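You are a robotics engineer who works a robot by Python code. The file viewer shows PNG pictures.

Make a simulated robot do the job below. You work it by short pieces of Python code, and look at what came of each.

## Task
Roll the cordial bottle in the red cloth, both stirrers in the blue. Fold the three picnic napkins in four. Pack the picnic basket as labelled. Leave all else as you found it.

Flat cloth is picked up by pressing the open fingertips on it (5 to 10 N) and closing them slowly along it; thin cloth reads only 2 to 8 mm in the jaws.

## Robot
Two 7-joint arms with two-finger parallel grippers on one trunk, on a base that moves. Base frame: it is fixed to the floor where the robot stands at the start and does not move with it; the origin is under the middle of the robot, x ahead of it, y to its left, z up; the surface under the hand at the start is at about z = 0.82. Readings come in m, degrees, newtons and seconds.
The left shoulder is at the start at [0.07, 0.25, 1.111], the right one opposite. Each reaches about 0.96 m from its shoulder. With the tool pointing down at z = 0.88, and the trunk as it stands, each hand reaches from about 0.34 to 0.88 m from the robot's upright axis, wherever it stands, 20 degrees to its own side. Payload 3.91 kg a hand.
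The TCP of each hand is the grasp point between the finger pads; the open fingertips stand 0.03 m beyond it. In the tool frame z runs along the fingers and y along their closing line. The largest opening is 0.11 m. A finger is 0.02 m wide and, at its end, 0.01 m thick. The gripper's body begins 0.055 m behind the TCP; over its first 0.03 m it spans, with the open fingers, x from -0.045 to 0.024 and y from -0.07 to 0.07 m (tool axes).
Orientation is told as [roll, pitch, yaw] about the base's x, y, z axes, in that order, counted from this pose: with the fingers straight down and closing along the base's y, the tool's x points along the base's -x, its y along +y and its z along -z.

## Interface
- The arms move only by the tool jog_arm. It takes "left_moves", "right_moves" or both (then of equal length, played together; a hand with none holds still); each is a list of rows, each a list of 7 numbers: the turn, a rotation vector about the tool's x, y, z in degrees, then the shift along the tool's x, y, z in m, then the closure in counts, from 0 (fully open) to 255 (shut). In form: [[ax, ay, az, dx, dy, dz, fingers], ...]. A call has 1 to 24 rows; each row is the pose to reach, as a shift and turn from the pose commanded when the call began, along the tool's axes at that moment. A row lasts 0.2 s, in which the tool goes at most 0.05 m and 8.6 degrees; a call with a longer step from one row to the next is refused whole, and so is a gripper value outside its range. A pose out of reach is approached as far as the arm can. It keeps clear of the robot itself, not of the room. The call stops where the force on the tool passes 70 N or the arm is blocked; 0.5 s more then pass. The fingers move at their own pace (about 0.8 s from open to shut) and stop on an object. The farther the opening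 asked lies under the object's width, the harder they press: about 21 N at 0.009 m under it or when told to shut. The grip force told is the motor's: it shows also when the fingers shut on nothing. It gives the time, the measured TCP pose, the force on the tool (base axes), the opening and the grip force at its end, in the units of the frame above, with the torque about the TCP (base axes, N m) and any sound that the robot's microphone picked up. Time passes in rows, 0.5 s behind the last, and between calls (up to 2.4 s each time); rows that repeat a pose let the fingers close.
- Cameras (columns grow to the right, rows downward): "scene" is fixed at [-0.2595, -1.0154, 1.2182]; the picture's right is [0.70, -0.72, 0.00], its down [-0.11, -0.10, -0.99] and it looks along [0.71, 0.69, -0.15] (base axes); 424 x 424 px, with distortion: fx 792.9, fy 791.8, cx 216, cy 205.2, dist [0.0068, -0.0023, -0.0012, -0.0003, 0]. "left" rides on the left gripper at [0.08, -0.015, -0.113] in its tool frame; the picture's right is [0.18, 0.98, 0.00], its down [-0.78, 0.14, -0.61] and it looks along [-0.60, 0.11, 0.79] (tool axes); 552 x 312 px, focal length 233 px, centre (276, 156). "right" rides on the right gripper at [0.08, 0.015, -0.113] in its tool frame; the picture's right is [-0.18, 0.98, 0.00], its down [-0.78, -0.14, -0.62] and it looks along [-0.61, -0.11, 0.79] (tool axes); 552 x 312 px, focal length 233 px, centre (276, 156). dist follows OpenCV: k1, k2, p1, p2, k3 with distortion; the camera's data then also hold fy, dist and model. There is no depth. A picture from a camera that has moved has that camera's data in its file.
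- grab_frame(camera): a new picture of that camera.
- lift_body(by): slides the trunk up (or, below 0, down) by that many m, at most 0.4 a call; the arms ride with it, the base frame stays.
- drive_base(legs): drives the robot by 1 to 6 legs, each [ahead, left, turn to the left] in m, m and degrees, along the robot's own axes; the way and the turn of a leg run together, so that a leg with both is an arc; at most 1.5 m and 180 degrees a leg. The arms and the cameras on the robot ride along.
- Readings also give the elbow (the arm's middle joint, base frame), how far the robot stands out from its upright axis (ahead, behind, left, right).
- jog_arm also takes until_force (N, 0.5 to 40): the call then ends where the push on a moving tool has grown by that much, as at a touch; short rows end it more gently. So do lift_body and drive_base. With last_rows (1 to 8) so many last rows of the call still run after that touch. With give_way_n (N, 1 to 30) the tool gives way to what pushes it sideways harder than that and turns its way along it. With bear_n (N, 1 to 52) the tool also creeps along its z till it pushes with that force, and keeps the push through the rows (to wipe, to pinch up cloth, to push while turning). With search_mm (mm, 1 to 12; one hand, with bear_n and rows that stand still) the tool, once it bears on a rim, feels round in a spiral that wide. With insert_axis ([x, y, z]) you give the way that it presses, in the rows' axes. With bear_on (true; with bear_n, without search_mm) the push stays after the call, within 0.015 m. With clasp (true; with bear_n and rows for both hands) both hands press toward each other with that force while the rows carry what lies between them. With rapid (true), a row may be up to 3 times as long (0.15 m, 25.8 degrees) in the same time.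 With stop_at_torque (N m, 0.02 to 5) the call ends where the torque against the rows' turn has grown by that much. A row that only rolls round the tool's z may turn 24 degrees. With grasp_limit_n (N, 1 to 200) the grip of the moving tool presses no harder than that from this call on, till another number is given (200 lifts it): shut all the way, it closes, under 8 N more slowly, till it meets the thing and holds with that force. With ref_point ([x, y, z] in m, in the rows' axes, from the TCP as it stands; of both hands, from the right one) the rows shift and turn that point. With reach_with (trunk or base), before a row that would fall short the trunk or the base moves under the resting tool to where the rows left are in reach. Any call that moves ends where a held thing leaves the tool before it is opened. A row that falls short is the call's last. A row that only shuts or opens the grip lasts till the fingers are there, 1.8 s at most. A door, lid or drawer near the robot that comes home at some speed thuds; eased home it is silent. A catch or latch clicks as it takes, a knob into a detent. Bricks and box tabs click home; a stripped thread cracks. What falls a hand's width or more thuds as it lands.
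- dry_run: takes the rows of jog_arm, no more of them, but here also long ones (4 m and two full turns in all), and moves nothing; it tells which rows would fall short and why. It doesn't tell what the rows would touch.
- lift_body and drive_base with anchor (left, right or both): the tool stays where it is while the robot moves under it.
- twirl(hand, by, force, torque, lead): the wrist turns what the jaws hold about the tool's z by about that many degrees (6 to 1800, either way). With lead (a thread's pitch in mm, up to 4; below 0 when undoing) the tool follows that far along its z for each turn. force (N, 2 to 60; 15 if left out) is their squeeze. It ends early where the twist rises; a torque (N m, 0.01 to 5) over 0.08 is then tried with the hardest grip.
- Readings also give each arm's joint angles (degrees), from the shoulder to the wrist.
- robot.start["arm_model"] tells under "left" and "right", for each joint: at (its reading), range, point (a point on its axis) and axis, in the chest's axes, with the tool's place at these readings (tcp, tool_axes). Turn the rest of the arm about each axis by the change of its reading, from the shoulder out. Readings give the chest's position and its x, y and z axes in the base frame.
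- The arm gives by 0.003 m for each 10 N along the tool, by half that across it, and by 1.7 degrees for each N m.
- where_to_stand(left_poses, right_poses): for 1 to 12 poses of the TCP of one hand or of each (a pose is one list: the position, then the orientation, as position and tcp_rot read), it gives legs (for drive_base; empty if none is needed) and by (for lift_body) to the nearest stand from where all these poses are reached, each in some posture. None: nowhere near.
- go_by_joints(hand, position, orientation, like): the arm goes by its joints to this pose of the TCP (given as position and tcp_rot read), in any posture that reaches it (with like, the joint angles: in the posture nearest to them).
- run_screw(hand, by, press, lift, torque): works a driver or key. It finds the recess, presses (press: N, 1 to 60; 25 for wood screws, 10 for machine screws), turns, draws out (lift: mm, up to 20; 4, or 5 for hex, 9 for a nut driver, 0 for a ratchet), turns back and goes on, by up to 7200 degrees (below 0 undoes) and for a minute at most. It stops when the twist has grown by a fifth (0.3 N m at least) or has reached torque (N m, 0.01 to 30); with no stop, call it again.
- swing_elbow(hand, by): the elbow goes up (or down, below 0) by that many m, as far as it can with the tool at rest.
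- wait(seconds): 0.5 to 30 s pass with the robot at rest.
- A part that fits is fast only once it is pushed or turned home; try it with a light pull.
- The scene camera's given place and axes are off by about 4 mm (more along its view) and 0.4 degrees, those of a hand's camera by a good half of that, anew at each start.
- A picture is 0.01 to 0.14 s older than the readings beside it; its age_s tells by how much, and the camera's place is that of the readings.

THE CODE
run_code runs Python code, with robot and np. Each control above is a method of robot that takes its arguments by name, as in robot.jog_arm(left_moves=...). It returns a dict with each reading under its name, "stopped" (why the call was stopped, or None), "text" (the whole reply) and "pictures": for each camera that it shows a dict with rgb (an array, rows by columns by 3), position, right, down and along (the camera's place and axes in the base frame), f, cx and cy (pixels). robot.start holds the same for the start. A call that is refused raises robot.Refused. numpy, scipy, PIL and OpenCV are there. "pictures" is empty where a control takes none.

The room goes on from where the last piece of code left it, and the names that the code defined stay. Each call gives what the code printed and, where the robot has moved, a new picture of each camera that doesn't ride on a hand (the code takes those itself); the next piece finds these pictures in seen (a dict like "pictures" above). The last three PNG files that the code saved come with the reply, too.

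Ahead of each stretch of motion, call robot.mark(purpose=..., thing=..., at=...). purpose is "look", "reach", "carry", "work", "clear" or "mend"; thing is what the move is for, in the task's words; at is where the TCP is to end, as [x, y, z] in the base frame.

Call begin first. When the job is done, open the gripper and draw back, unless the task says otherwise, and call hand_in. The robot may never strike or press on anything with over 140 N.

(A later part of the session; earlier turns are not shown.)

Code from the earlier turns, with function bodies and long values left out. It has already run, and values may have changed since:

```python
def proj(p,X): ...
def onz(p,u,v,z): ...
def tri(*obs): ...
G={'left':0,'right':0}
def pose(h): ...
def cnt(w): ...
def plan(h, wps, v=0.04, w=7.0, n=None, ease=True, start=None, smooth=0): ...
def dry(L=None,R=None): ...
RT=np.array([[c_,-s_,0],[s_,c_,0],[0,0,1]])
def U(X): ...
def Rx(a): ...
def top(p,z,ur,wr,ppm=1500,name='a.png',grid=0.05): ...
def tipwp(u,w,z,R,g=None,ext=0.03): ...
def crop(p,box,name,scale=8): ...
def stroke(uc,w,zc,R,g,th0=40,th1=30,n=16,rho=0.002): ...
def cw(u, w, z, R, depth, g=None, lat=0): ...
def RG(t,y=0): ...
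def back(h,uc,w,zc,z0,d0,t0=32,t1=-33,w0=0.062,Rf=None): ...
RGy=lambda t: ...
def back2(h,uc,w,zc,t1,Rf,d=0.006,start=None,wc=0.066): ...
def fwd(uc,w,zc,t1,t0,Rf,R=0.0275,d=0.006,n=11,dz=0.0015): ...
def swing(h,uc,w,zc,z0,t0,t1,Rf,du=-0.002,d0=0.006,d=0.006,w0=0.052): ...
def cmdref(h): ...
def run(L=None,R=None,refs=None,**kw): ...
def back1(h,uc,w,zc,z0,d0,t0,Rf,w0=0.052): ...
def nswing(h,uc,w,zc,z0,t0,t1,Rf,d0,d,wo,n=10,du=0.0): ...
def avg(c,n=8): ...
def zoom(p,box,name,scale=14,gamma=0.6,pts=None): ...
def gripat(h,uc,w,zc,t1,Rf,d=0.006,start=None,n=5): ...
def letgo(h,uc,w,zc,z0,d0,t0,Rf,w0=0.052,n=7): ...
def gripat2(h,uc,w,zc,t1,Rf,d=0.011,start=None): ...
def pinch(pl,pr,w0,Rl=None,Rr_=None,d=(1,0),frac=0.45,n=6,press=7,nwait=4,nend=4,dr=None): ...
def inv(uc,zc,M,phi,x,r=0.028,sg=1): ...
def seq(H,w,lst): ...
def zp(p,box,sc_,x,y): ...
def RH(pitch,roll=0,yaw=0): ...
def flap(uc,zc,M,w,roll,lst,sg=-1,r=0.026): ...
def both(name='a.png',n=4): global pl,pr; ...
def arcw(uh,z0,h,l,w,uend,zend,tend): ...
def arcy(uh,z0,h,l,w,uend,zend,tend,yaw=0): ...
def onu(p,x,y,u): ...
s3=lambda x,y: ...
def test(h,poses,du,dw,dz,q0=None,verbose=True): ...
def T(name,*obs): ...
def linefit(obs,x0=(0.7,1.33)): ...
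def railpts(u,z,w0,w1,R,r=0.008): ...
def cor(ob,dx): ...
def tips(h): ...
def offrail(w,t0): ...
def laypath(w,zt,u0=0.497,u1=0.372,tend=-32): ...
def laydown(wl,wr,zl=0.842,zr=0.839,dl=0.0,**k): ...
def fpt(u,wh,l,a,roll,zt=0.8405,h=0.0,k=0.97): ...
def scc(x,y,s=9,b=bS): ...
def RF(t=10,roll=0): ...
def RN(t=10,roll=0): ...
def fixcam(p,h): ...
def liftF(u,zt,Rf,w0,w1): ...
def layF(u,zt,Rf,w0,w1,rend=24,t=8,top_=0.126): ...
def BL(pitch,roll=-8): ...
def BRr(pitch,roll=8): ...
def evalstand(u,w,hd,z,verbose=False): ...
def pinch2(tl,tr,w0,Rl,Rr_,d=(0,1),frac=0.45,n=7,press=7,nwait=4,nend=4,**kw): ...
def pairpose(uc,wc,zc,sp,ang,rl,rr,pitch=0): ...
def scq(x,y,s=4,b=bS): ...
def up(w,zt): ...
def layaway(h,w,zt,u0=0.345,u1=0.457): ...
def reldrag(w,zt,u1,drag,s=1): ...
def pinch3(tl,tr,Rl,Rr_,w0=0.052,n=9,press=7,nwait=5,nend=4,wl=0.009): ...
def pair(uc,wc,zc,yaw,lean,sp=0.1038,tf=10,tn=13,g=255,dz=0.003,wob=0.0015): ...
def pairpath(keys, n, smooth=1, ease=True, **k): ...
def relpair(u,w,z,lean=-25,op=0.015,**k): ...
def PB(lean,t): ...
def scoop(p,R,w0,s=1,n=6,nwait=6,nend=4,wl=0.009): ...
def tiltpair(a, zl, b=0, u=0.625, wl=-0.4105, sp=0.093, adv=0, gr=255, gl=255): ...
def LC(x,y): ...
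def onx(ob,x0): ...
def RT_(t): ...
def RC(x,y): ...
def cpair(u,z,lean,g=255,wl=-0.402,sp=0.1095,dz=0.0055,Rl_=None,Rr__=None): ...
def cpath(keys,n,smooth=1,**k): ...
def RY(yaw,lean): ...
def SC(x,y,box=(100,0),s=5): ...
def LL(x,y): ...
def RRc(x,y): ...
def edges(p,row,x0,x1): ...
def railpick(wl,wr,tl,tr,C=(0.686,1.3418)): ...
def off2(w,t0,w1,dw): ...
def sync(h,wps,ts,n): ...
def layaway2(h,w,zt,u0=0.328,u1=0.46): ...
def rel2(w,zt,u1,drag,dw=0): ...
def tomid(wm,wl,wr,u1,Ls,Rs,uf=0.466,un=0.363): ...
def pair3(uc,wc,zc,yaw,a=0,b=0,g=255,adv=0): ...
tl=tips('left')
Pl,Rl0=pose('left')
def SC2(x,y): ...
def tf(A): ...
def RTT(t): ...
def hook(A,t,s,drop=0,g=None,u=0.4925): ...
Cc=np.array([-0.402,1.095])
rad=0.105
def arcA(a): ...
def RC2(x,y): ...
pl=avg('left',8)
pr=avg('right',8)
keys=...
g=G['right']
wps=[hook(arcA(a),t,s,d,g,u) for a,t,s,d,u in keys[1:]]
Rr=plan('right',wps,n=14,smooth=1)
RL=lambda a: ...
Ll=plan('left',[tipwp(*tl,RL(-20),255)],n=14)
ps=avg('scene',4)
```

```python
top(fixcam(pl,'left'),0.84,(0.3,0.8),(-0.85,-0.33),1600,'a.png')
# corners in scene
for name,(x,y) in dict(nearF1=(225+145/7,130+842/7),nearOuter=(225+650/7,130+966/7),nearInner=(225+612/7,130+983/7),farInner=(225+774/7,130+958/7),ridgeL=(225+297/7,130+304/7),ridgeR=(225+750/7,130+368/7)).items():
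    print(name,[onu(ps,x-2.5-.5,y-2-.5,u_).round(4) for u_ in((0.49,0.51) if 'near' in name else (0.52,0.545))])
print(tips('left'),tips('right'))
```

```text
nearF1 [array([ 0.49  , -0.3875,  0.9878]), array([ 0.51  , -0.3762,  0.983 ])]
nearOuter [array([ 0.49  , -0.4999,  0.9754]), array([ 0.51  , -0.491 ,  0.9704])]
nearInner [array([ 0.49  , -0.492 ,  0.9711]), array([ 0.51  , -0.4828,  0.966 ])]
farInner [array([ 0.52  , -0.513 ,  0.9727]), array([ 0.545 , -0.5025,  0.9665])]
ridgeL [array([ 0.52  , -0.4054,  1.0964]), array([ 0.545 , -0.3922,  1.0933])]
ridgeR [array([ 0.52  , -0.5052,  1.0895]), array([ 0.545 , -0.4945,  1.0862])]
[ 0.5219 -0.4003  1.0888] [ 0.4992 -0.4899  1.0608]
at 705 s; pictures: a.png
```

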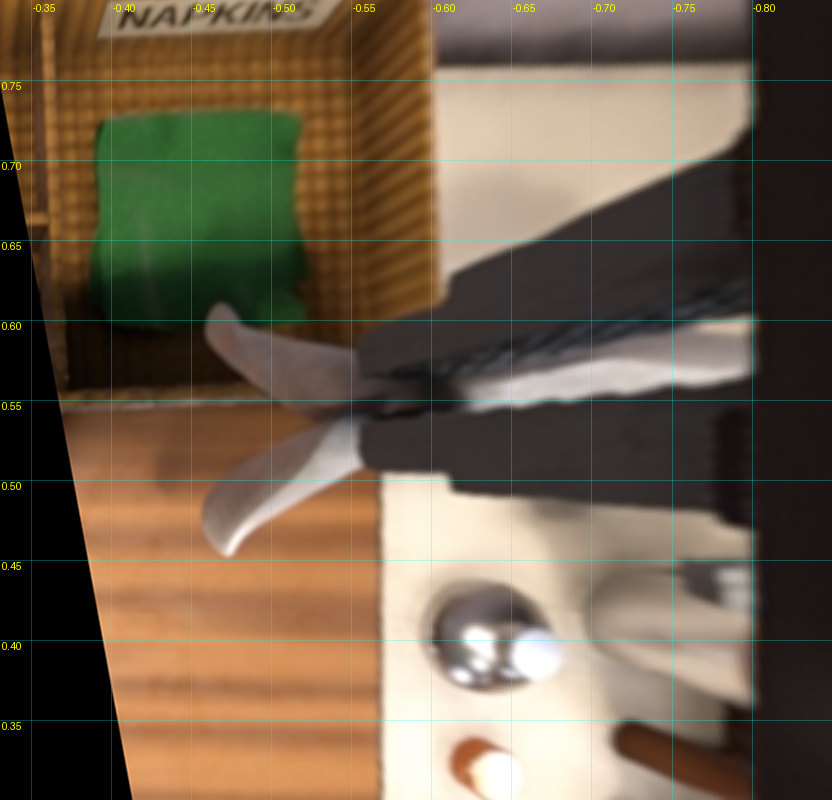

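```python
Rr=[]
for a,t,op in[(5.5,56,0.031),(5,53.5,0.024),(4.5,51,0.017),(4.2,49,0.010),(4,48,0.0),(4,48,0.0),(4,48,0.0)]:
    Rr.append(hook(arcA(a),t,0.027,0,cnt(op),0.499+(0.0356-max(op,0.003))/2))
robot.mark(purpose='reach',thing='white napkin: grip the end of the fold',at=list(map(float,Rr[-1][0])))
r=run(None,Rr)
both('a.png'); ps=avg('scene',4)
zoom(pr,(130,0,380,200),'b.png',scale=5,gamma=0.55)
zoom(ps,(225,130,345,300),'c.png',scale=7,gamma=0.9)
print(tips('left'),tips('right'))
```

```text
t 706.7 stopped: None
  left [0.5964, -0.2729, 1.1188] [0.1, -5.7, -77.2] F [-0.4, -0.1, 0.5] T [0.04, -0.07, 0.0] open 0.0086 ff 20.4 j [79.7, 8.8, -86.5, 80.1, -99.7, 84.3, 169.7] elb [0.4231, 0.0801, 1.3141]
  right [0.6162, -0.3891, 1.0825] [0.0, -48.6, 102.9] F [0.6, -0.3, -0.1] T [0.06, 0.06, 0.06] open 0.0023 ff 6.8 j [52.3, 43.3, -56.9, 84.1, 108.7, -73.8, -72.5] elb [0.3339, -0.7327, 1.2081]
[ 0.5219 -0.4003  1.0889] [ 0.5155 -0.4925  1.0627]
at 707 s; pictures: scene, a.png, b.png, c.png
```

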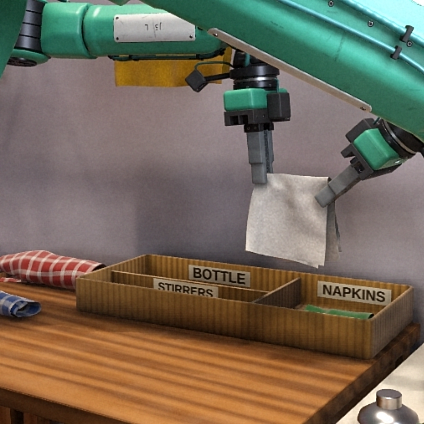

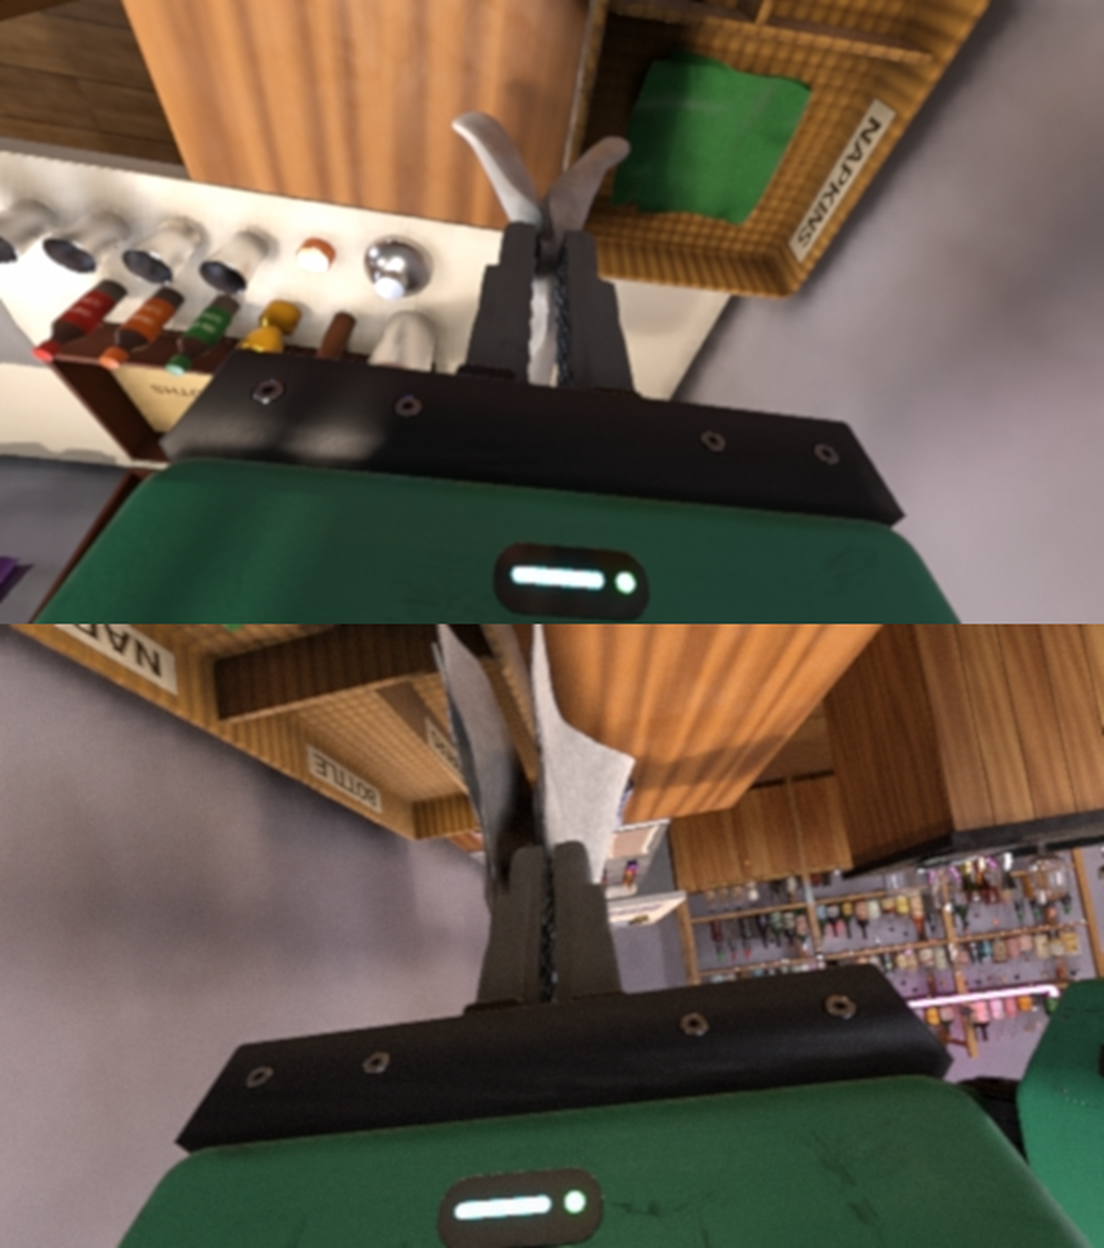

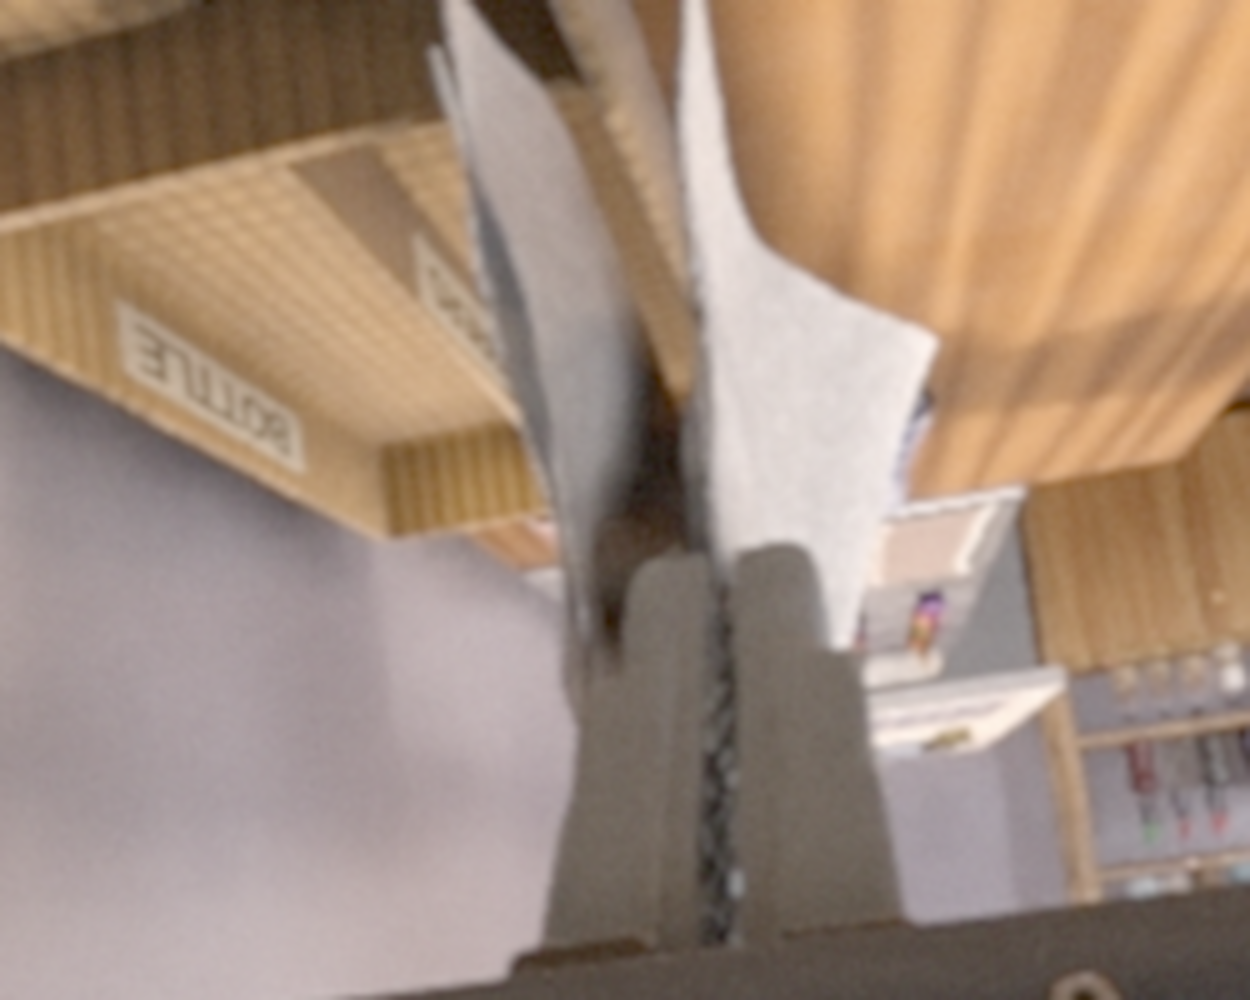

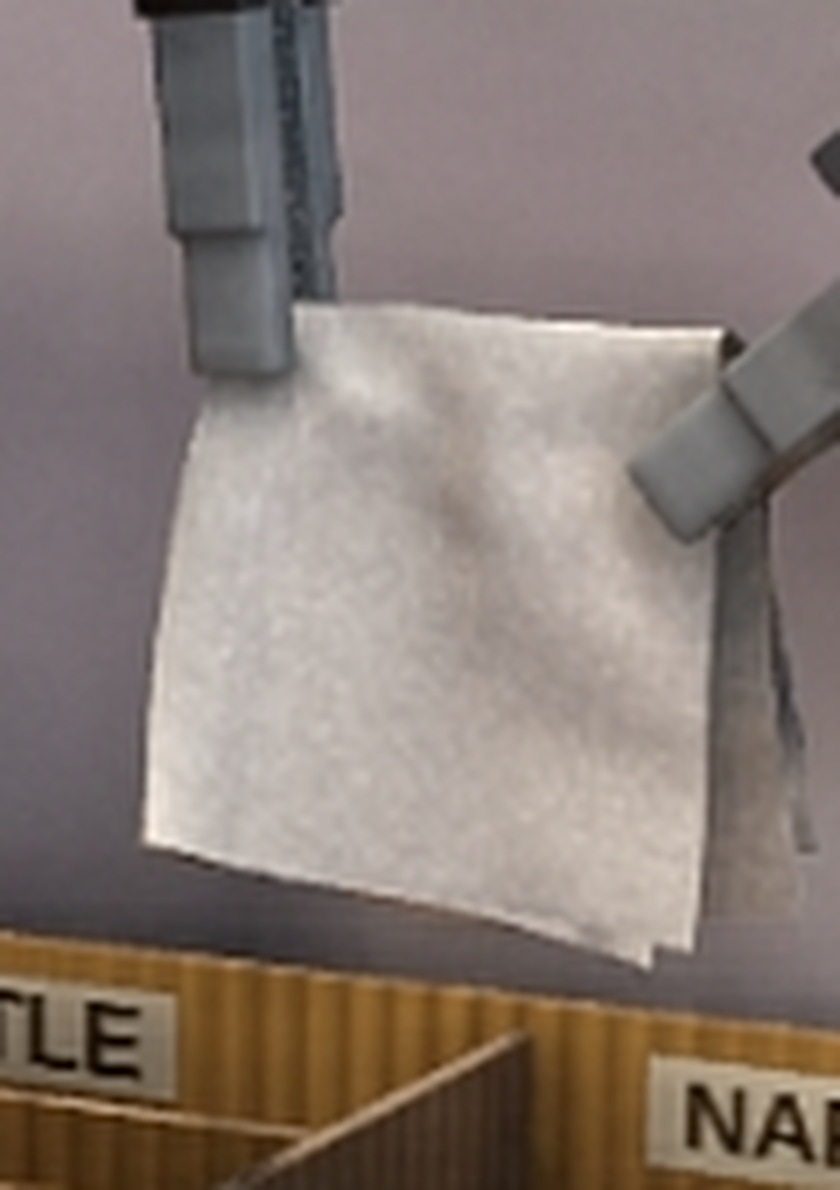

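```python
prf=fixcam(pr,'right'); plf=fixcam(pl,'left')
sp_=lambda x,y:(ps,225+x/7-3,130+y/7-2.5)
rp_=lambda x,y:(prf,130+x/5-.5,y/5-.5)
X,e=tri(sp_(815,852),rp_(433,48)); print('far outer',U(X),e)
X,e=tri(sp_(800,912),rp_(452,-12)); print('far inner',U(X),e)
X,e=tri(sp_(145,843),rp_(937,340)); print('near F1',U(X),e)
X,e=tri((plf,455/2,123/2),rp_(937,340)); print('near F1 b',U(X),e)
for u_ in(0.505,0.515): print('near outer',onu(*sp_(695,950),u_),'inner',onu(*sp_(652,968),u_))
for z_ in(0.975,0.985,0.995): 
    X=onz(plf,629/2,147/2,z_); print('far F1',U(X),proj(prf,X)*5-np.array([650,0]),(proj(ps,X)+[3,2.5]-np.array([225,130]))*7)
```

```text
far outer [ 0.5431 -0.5124  0.9888] [0.0012915030623667212, 0.0012915030623669344]
far inner [ 0.5407 -0.5098  0.9776] [0.00011453235720240503, 0.0001145323572024882]
near F1 [ 0.4725 -0.3979  0.9904] [0.001481184849659737, 0.001481184849659808]
near F1 b [ 0.4744 -0.4062  0.9921] [0.0010230424207173805, 0.0010230424207174026]
near outer [ 0.505  -0.5027  0.976 ] inner [ 0.505  -0.4936  0.9713]
near outer [ 0.515  -0.4983  0.9735] inner [ 0.515  -0.4892  0.9688]
far F1 [ 0.5677 -0.4089  0.975 ] [495.3711 334.4495] [411.0285 847.9728]
far F1 [ 0.5653 -0.4048  0.985 ] [517.1527 383.4792] [389.2987 802.1478]
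far F1 [ 0.5628 -0.4007  0.995 ] [538.4168 431.3441] [367.5149 756.2077]
at 707 s; pictures: none, as the robot has not moved
```

```python
g=cnt(0.036)
wps=[hook(arcA(8),56,0.028,0,cnt(0.024),0.505),hook(arcA(16),66,0.029,0,g,0.497),hook(arcA(28),73,0.029,0,g,0.493),hook(arcA(40),77,0.029,0.0,g,0.488),hook(arcA(50),78,0.027,0.004,g,0.483),hook(arcA(51),78,0.027,0.006,g,0.476)]
Rr=plan('right',wps,n=15,smooth=1)
robot.mark(purpose='mend',thing='white napkin: even the two halves of the fold',at=list(map(float,Rr[-1][0])))
r=run(None,Rr)
both('a.png'); ps=avg('scene',4)
zoom(pr,(130,0,380,200),'b.png',scale=5,gamma=0.55)
zoom(ps,(225,150,345,300),'c.png',scale=7,gamma=0.9)
print(tips('left'),tips('right'))
```

```text
t 710.3 stopped: None
  left [0.5963, -0.273, 1.1189] [0.1, -5.7, -77.2] F [-0.4, 0.1, 0.3] T [0.01, -0.07, 0.0] open 0.0086 ff 19.4 j [79.6, 8.7, -86.5, 80.0, -99.7, 84.3, 169.6] elb [0.423, 0.079, 1.3139]
  right [0.5688, -0.3584, 0.9987] [-0.7, -77.8, 103.6] F [1.1, -0.3, 0.1] T [0.06, 0.04, 0.13] open 0.0343 ff 0.1 j [33.5, 36.2, -46.9, 74.4, 128.5, -72.8, -96.7] elb [0.28, -0.699, 1.1161]
[ 0.5218 -0.4004  1.089 ] [ 0.476  -0.4454  0.9924]
at 710 s; pictures: scene, a.png, b.png, c.png
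```

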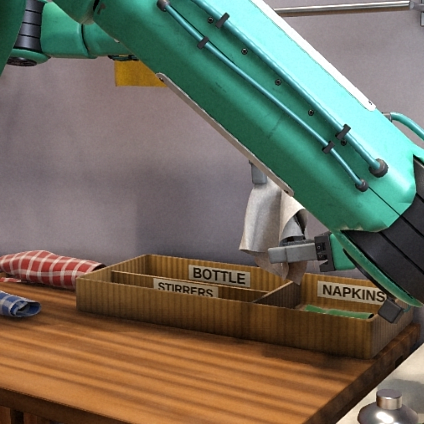

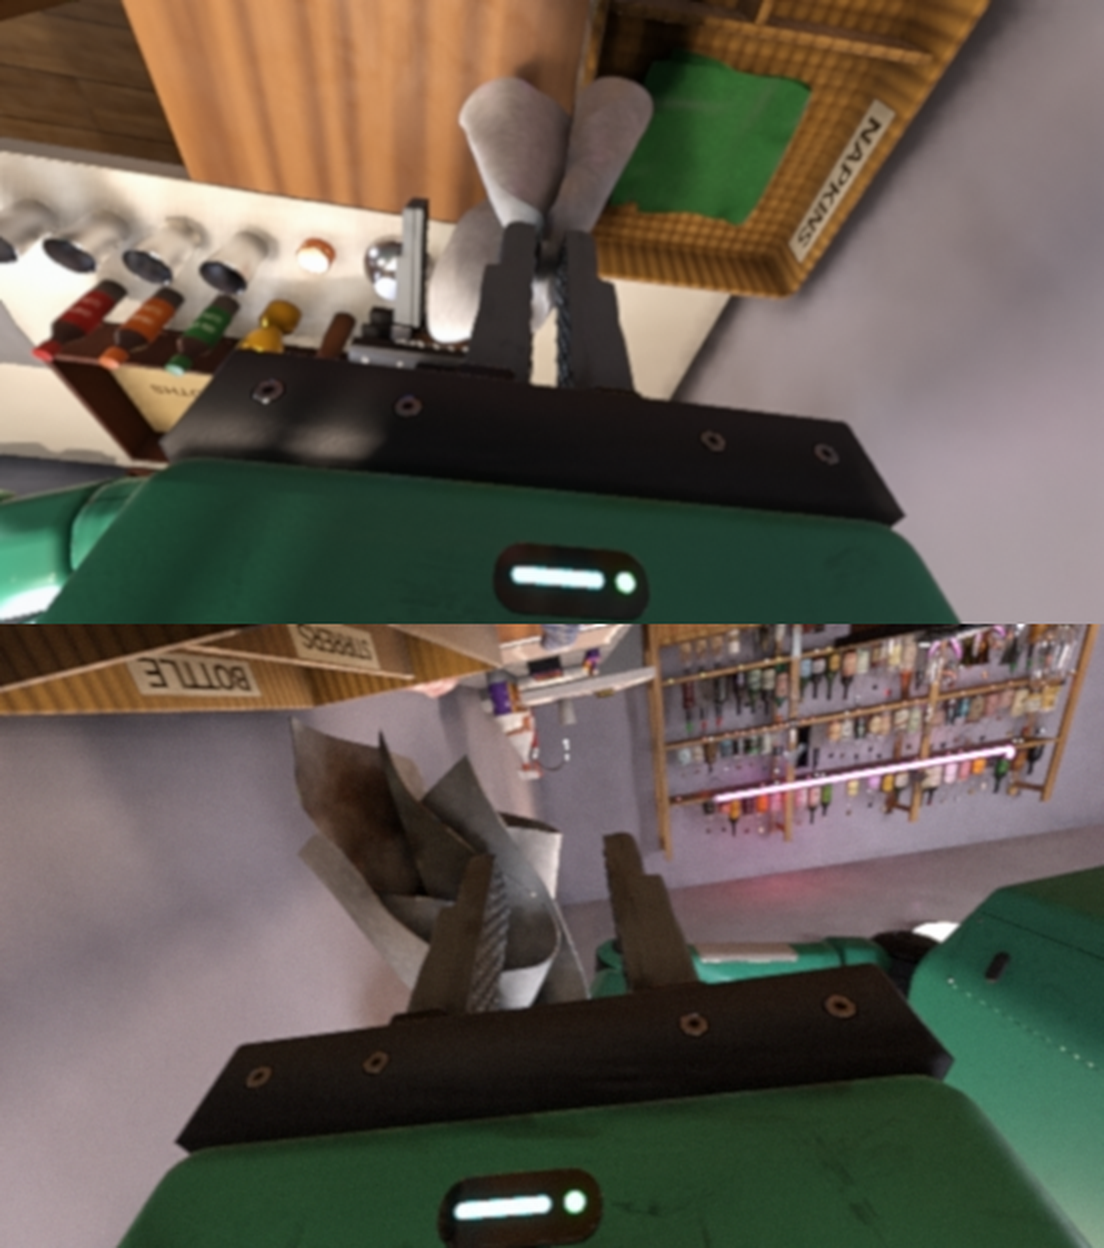

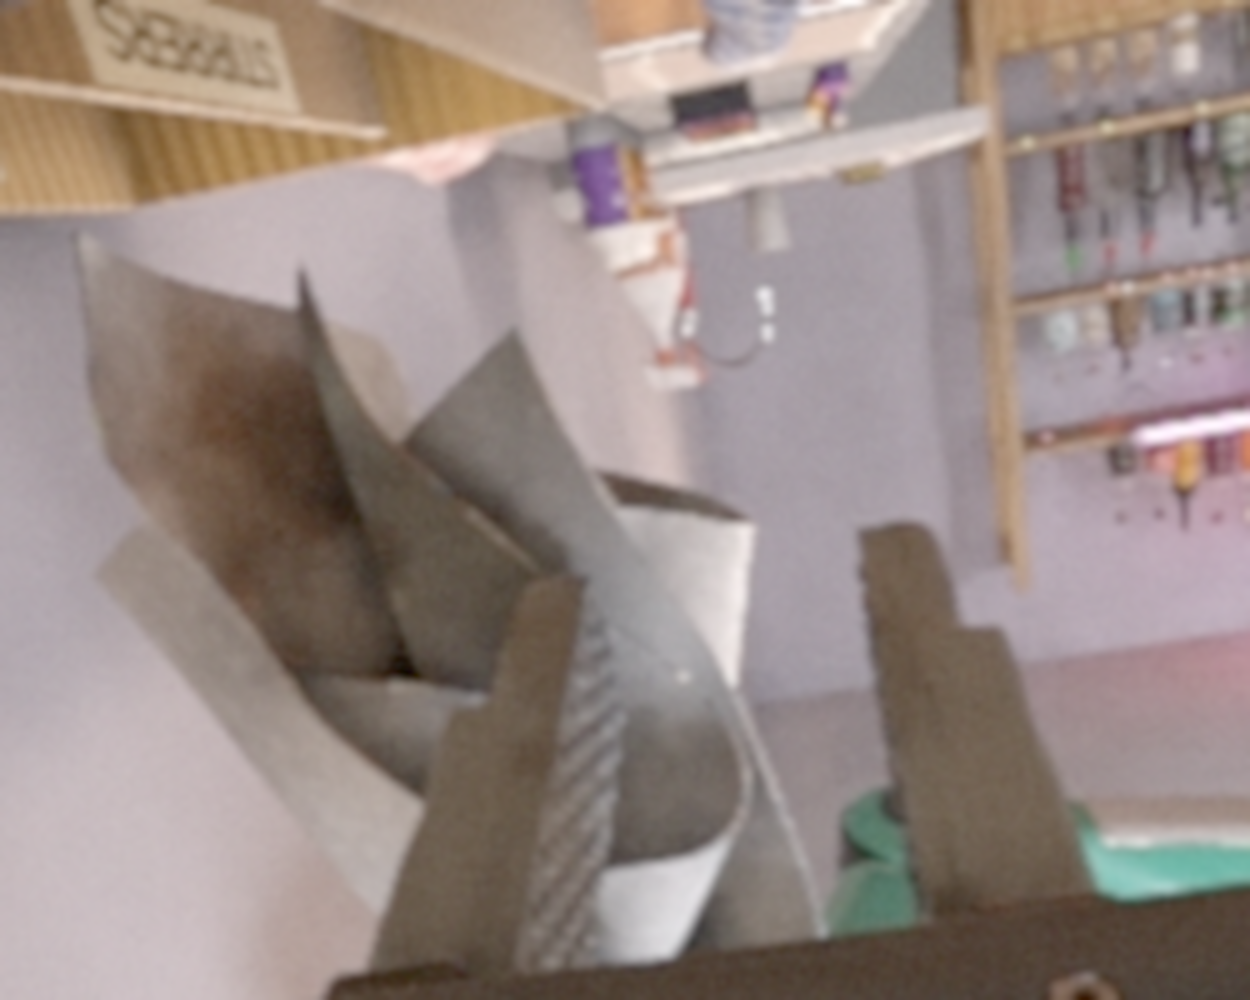

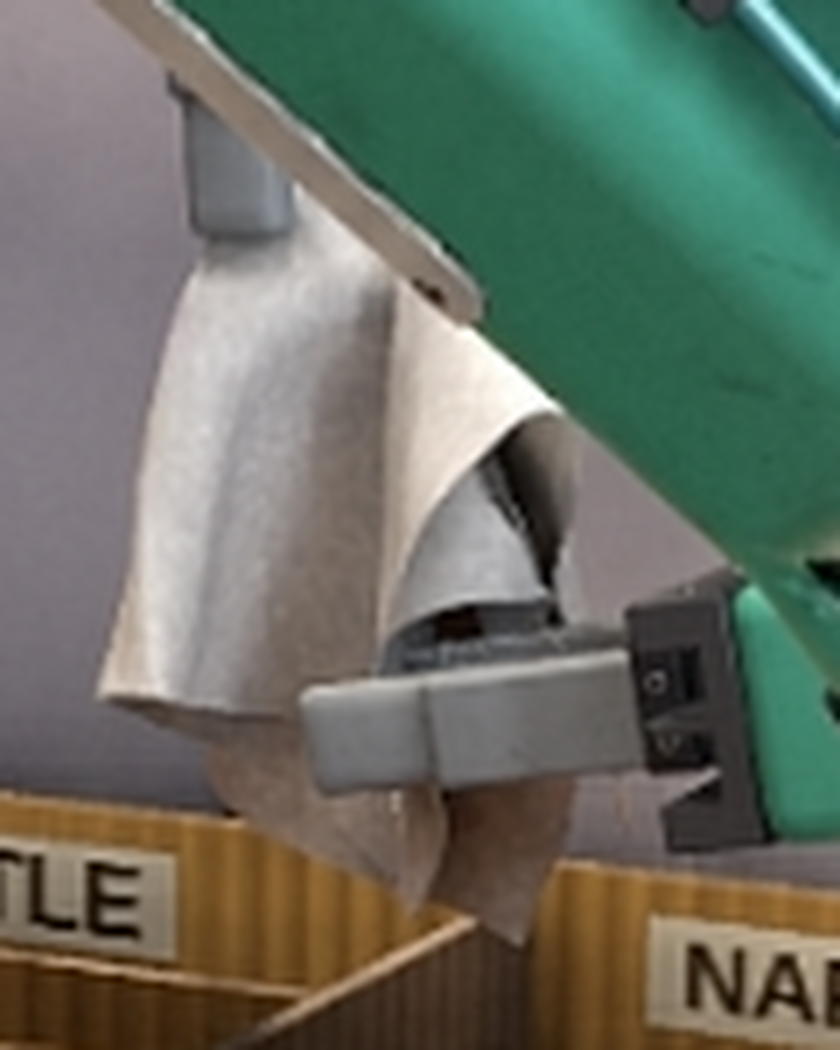

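```python
Rr=plan('right',[hook(arcA(51),78,0.027,0.009,g,0.471),hook(arcA(51),78,0.028,0.007,g,0.465)],n=4,smooth=1)
robot.mark(purpose='mend',thing='white napkin: even the two halves of the fold',at=list(map(float,Rr[-1][0])))
r=run(None,Rr)
both('a.png'); ps=avg('scene',4)
zoom(pr,(130,0,380,200),'b.png',scale=5,gamma=0.55)
zoom(ps,(225,150,345,300),'c.png',scale=7,gamma=0.9)
print(tips('left'),tips('right'))
```

```text
t 711.7 stopped: None
  left [0.5963, -0.2726, 1.1187] [0.1, -5.7, -77.2] F [-0.3, 0.2, 0.4] T [0.0, -0.05, 0.0] open 0.0086 ff 19.4 j [79.6, 8.8, -86.5, 80.1, -99.7, 84.3, 169.6] elb [0.4231, 0.0801, 1.3142]
  right [0.5578, -0.3599, 0.9965] [-1.0, -78.3, 103.6] F [1.2, -0.2, -0.1] T [0.1, 0.05, 0.14] open 0.0343 ff 0.1 j [32.4, 37.6, -47.6, 76.4, 129.8, -71.3, -97.2] elb [0.2722, -0.707, 1.116]
[ 0.5218 -0.4     1.0888] [ 0.4651 -0.4443  0.9904]
at 712 s; pictures: scene, a.png, b.png, c.png
```

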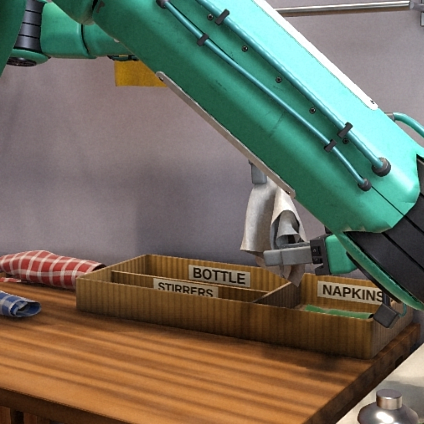

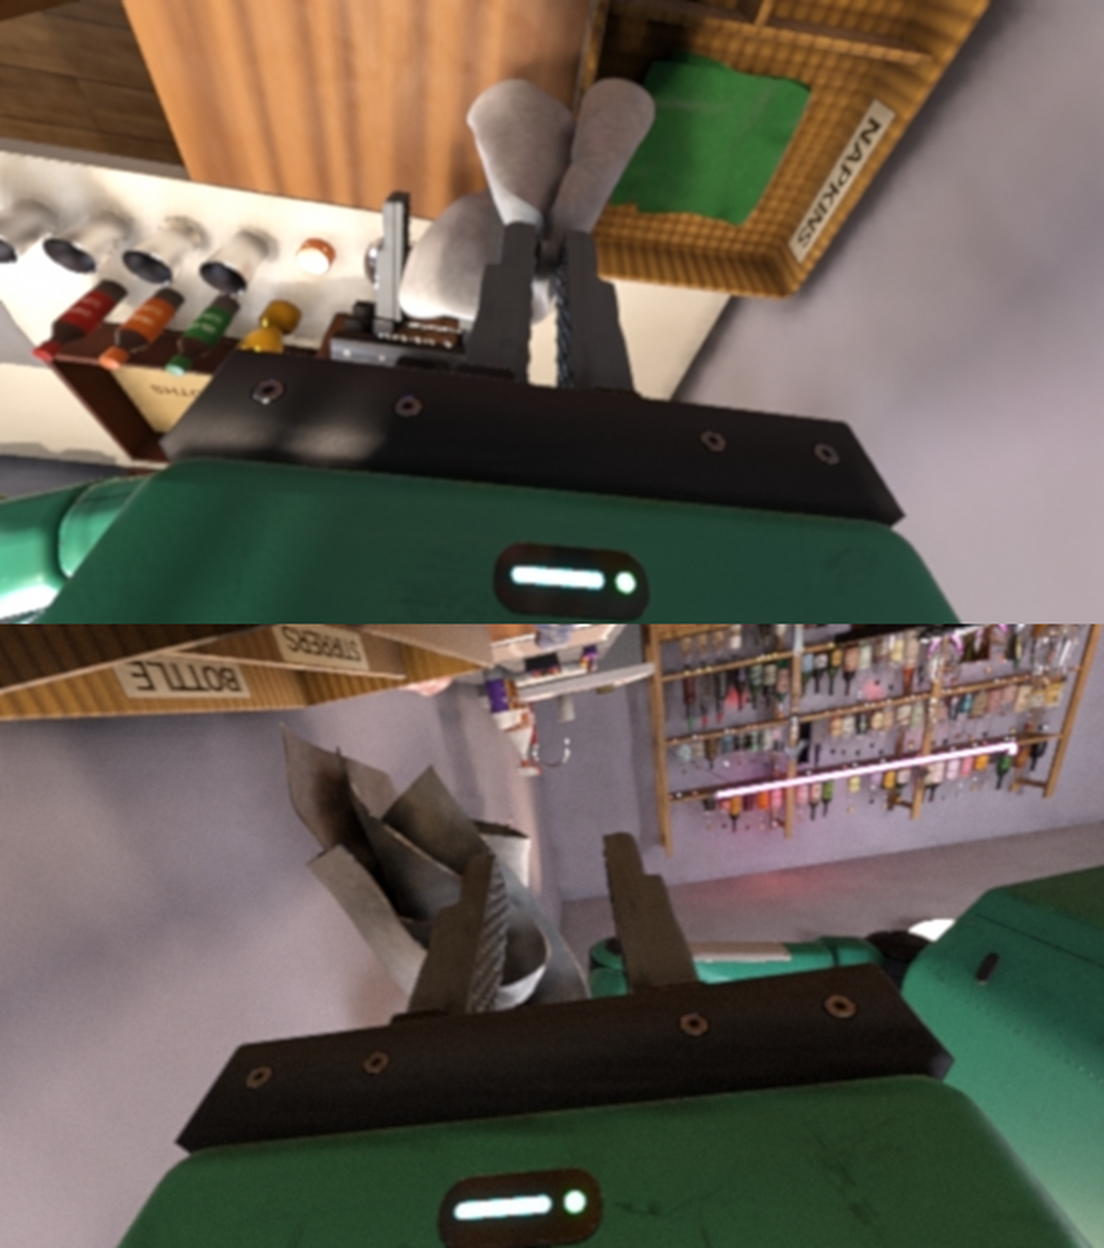

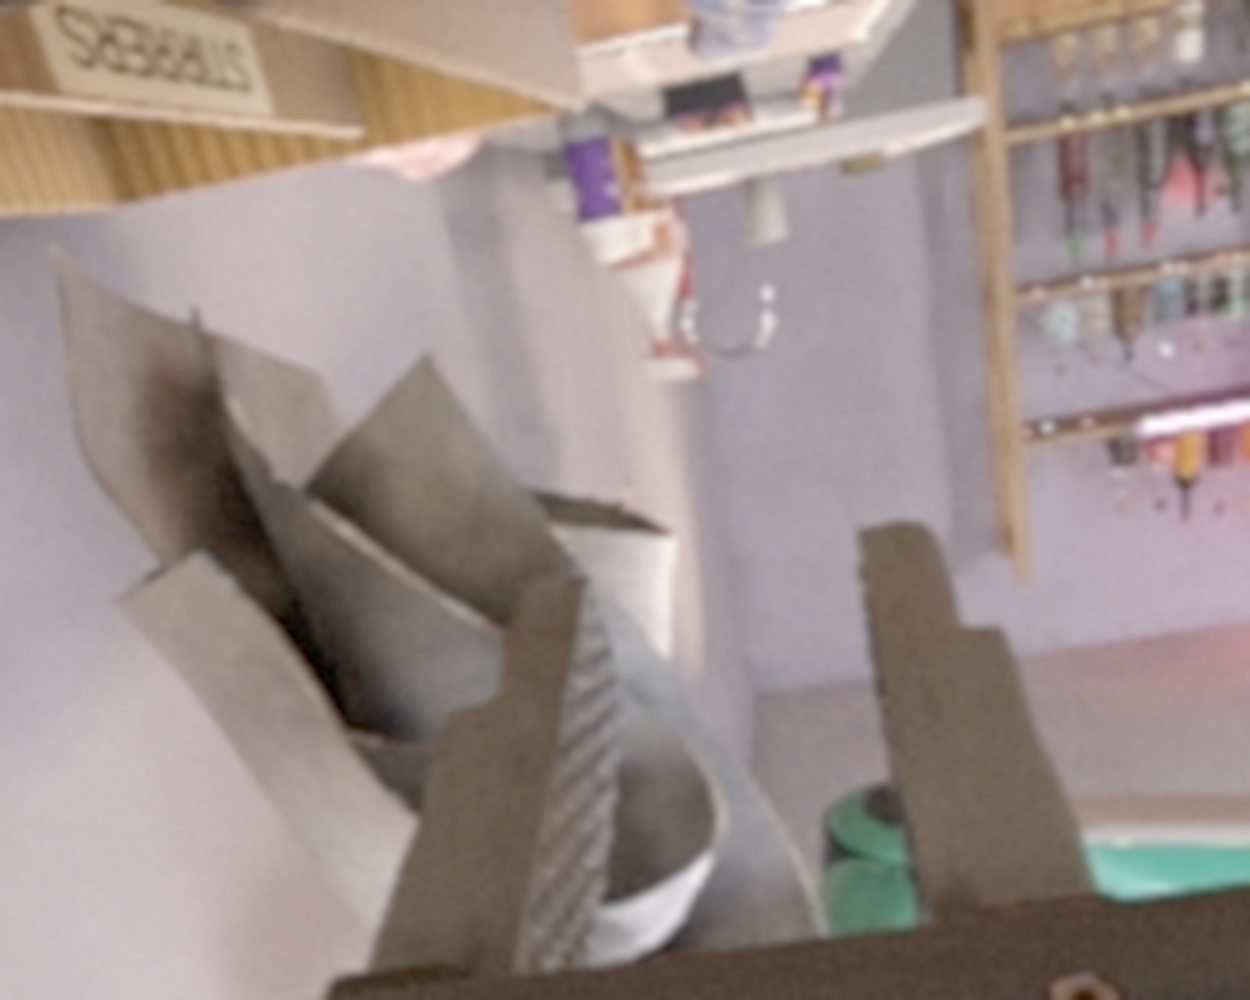

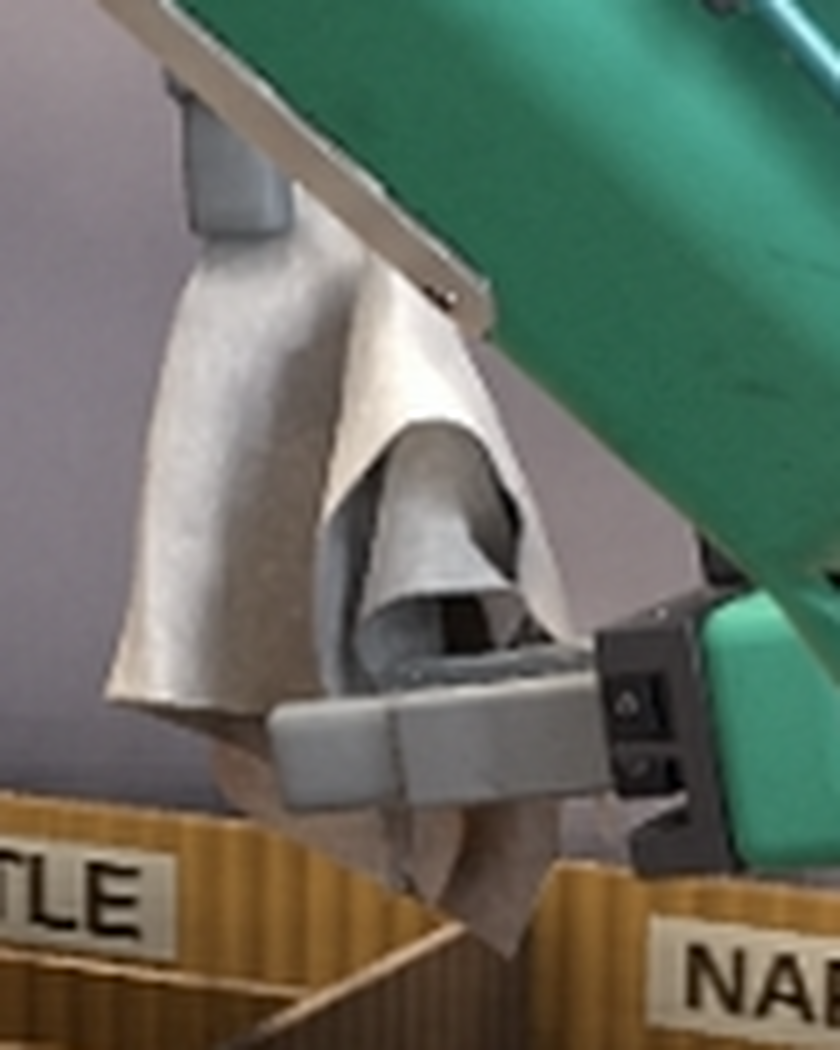

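```python
prf=fixcam(pr,'right')
sp_=lambda x,y:(ps,225+x/7-3,150+y/7-2.5)
rp_=lambda x,y:(prf,130+x/5-.5,y/5-.5)
def dens(P,n=12):
    P=np.array(P,float); return np.vstack([np.linspace(P[i],P[i+1],n) for i in range(len(P)-1)])
A=dens([(380,690),(358,640),(372,607),(410,595),(470,592),(520,595),(525,620)])
for q in[(680,740),(710,790),(722,825),(700,865),(650,895),(600,910)]:
    res=[(tri(sp_(*a),rp_(*q)),a) for a in A]; res.sort(key=lambda t:t[0][1][0]); (X,e),a=res[0]; print(q,a.round(),U(X),round(e[0],4))
p,R_=pose('right')
for s_ in(-1,1):
    X=p+0.03*R_[:,2]+s_*0.022*R_[:,1]; print(U(X),(proj(ps,X)+[3,2.5]-np.array([225,150]))*7)
```

```text
(680, 740) [360. 645.] [ 0.4774 -0.443   1.0076] 0.0001
(710, 790) [369. 613.] [ 0.474  -0.4467  1.0148] 0.0
(722, 825) [393. 600.] [ 0.4725 -0.4524  1.0179] 0.0001
(700, 865) [432. 594.] [ 0.4755 -0.4596  1.0197] 0.0002
(650, 895) [479. 593.] [ 0.4819 -0.4665  1.0195] 0.0
(600, 910) [511. 594.] [ 0.4881 -0.4704  1.0185] 0.0
[ 0.4871 -0.4444  0.9905] [388.0824 721.5314]
[ 0.4431 -0.4443  0.9903] [282.8986 762.8786]
at 712 s; pictures: none, as the robot has not moved
```

```python
keys=[(42,78,0.031,0.0,0.466),(30,75,0.031,0,0.474),(17,67,0.029,0,0.488),(6,58,0.027,0,0.499)]
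wps=[hook(arcA(a),t,s,d,g,u) for a,t,s,d,u in keys]
Rr=plan('right',wps,n=14,smooth=1)
robot.mark(purpose='mend',thing='white napkin: even the two halves of the fold',at=list(map(float,Rr[-1][0])))
r=run(None,Rr)
both('a.png'); ps=avg('scene',4)
zoom(pr,(130,0,380,200),'b.png',scale=5,gamma=0.55)
zoom(ps,(225,130,345,300),'c.png',scale=7,gamma=0.9)
print(tips('left'),tips('right'))
```

```text
t 715.0 stopped: None
  left [0.5963, -0.2726, 1.1187] [0.1, -5.7, -77.2] F [-0.4, 0.0, 0.3] T [0.01, -0.07, 0.01] open 0.0086 ff 19.9 j [79.6, 8.8, -86.5, 80.1, -99.8, 84.2, 169.7] elb [0.4222, 0.08, 1.3138]
  right [0.5999, -0.3924, 1.0773] [-0.3, -58.0, 102.9] F [0.8, -0.4, -0.2] T [0.11, 0.07, 0.07] open 0.0343 ff 0.1 j [46.6, 44.4, -53.0, 84.2, 116.3, -72.1, -78.5] elb [0.313, -0.7399, 1.1899]
[ 0.5218 -0.4     1.0888] [ 0.499  -0.4892  1.0614]
at 715 s; pictures: scene, a.png, b.png, c.png
```

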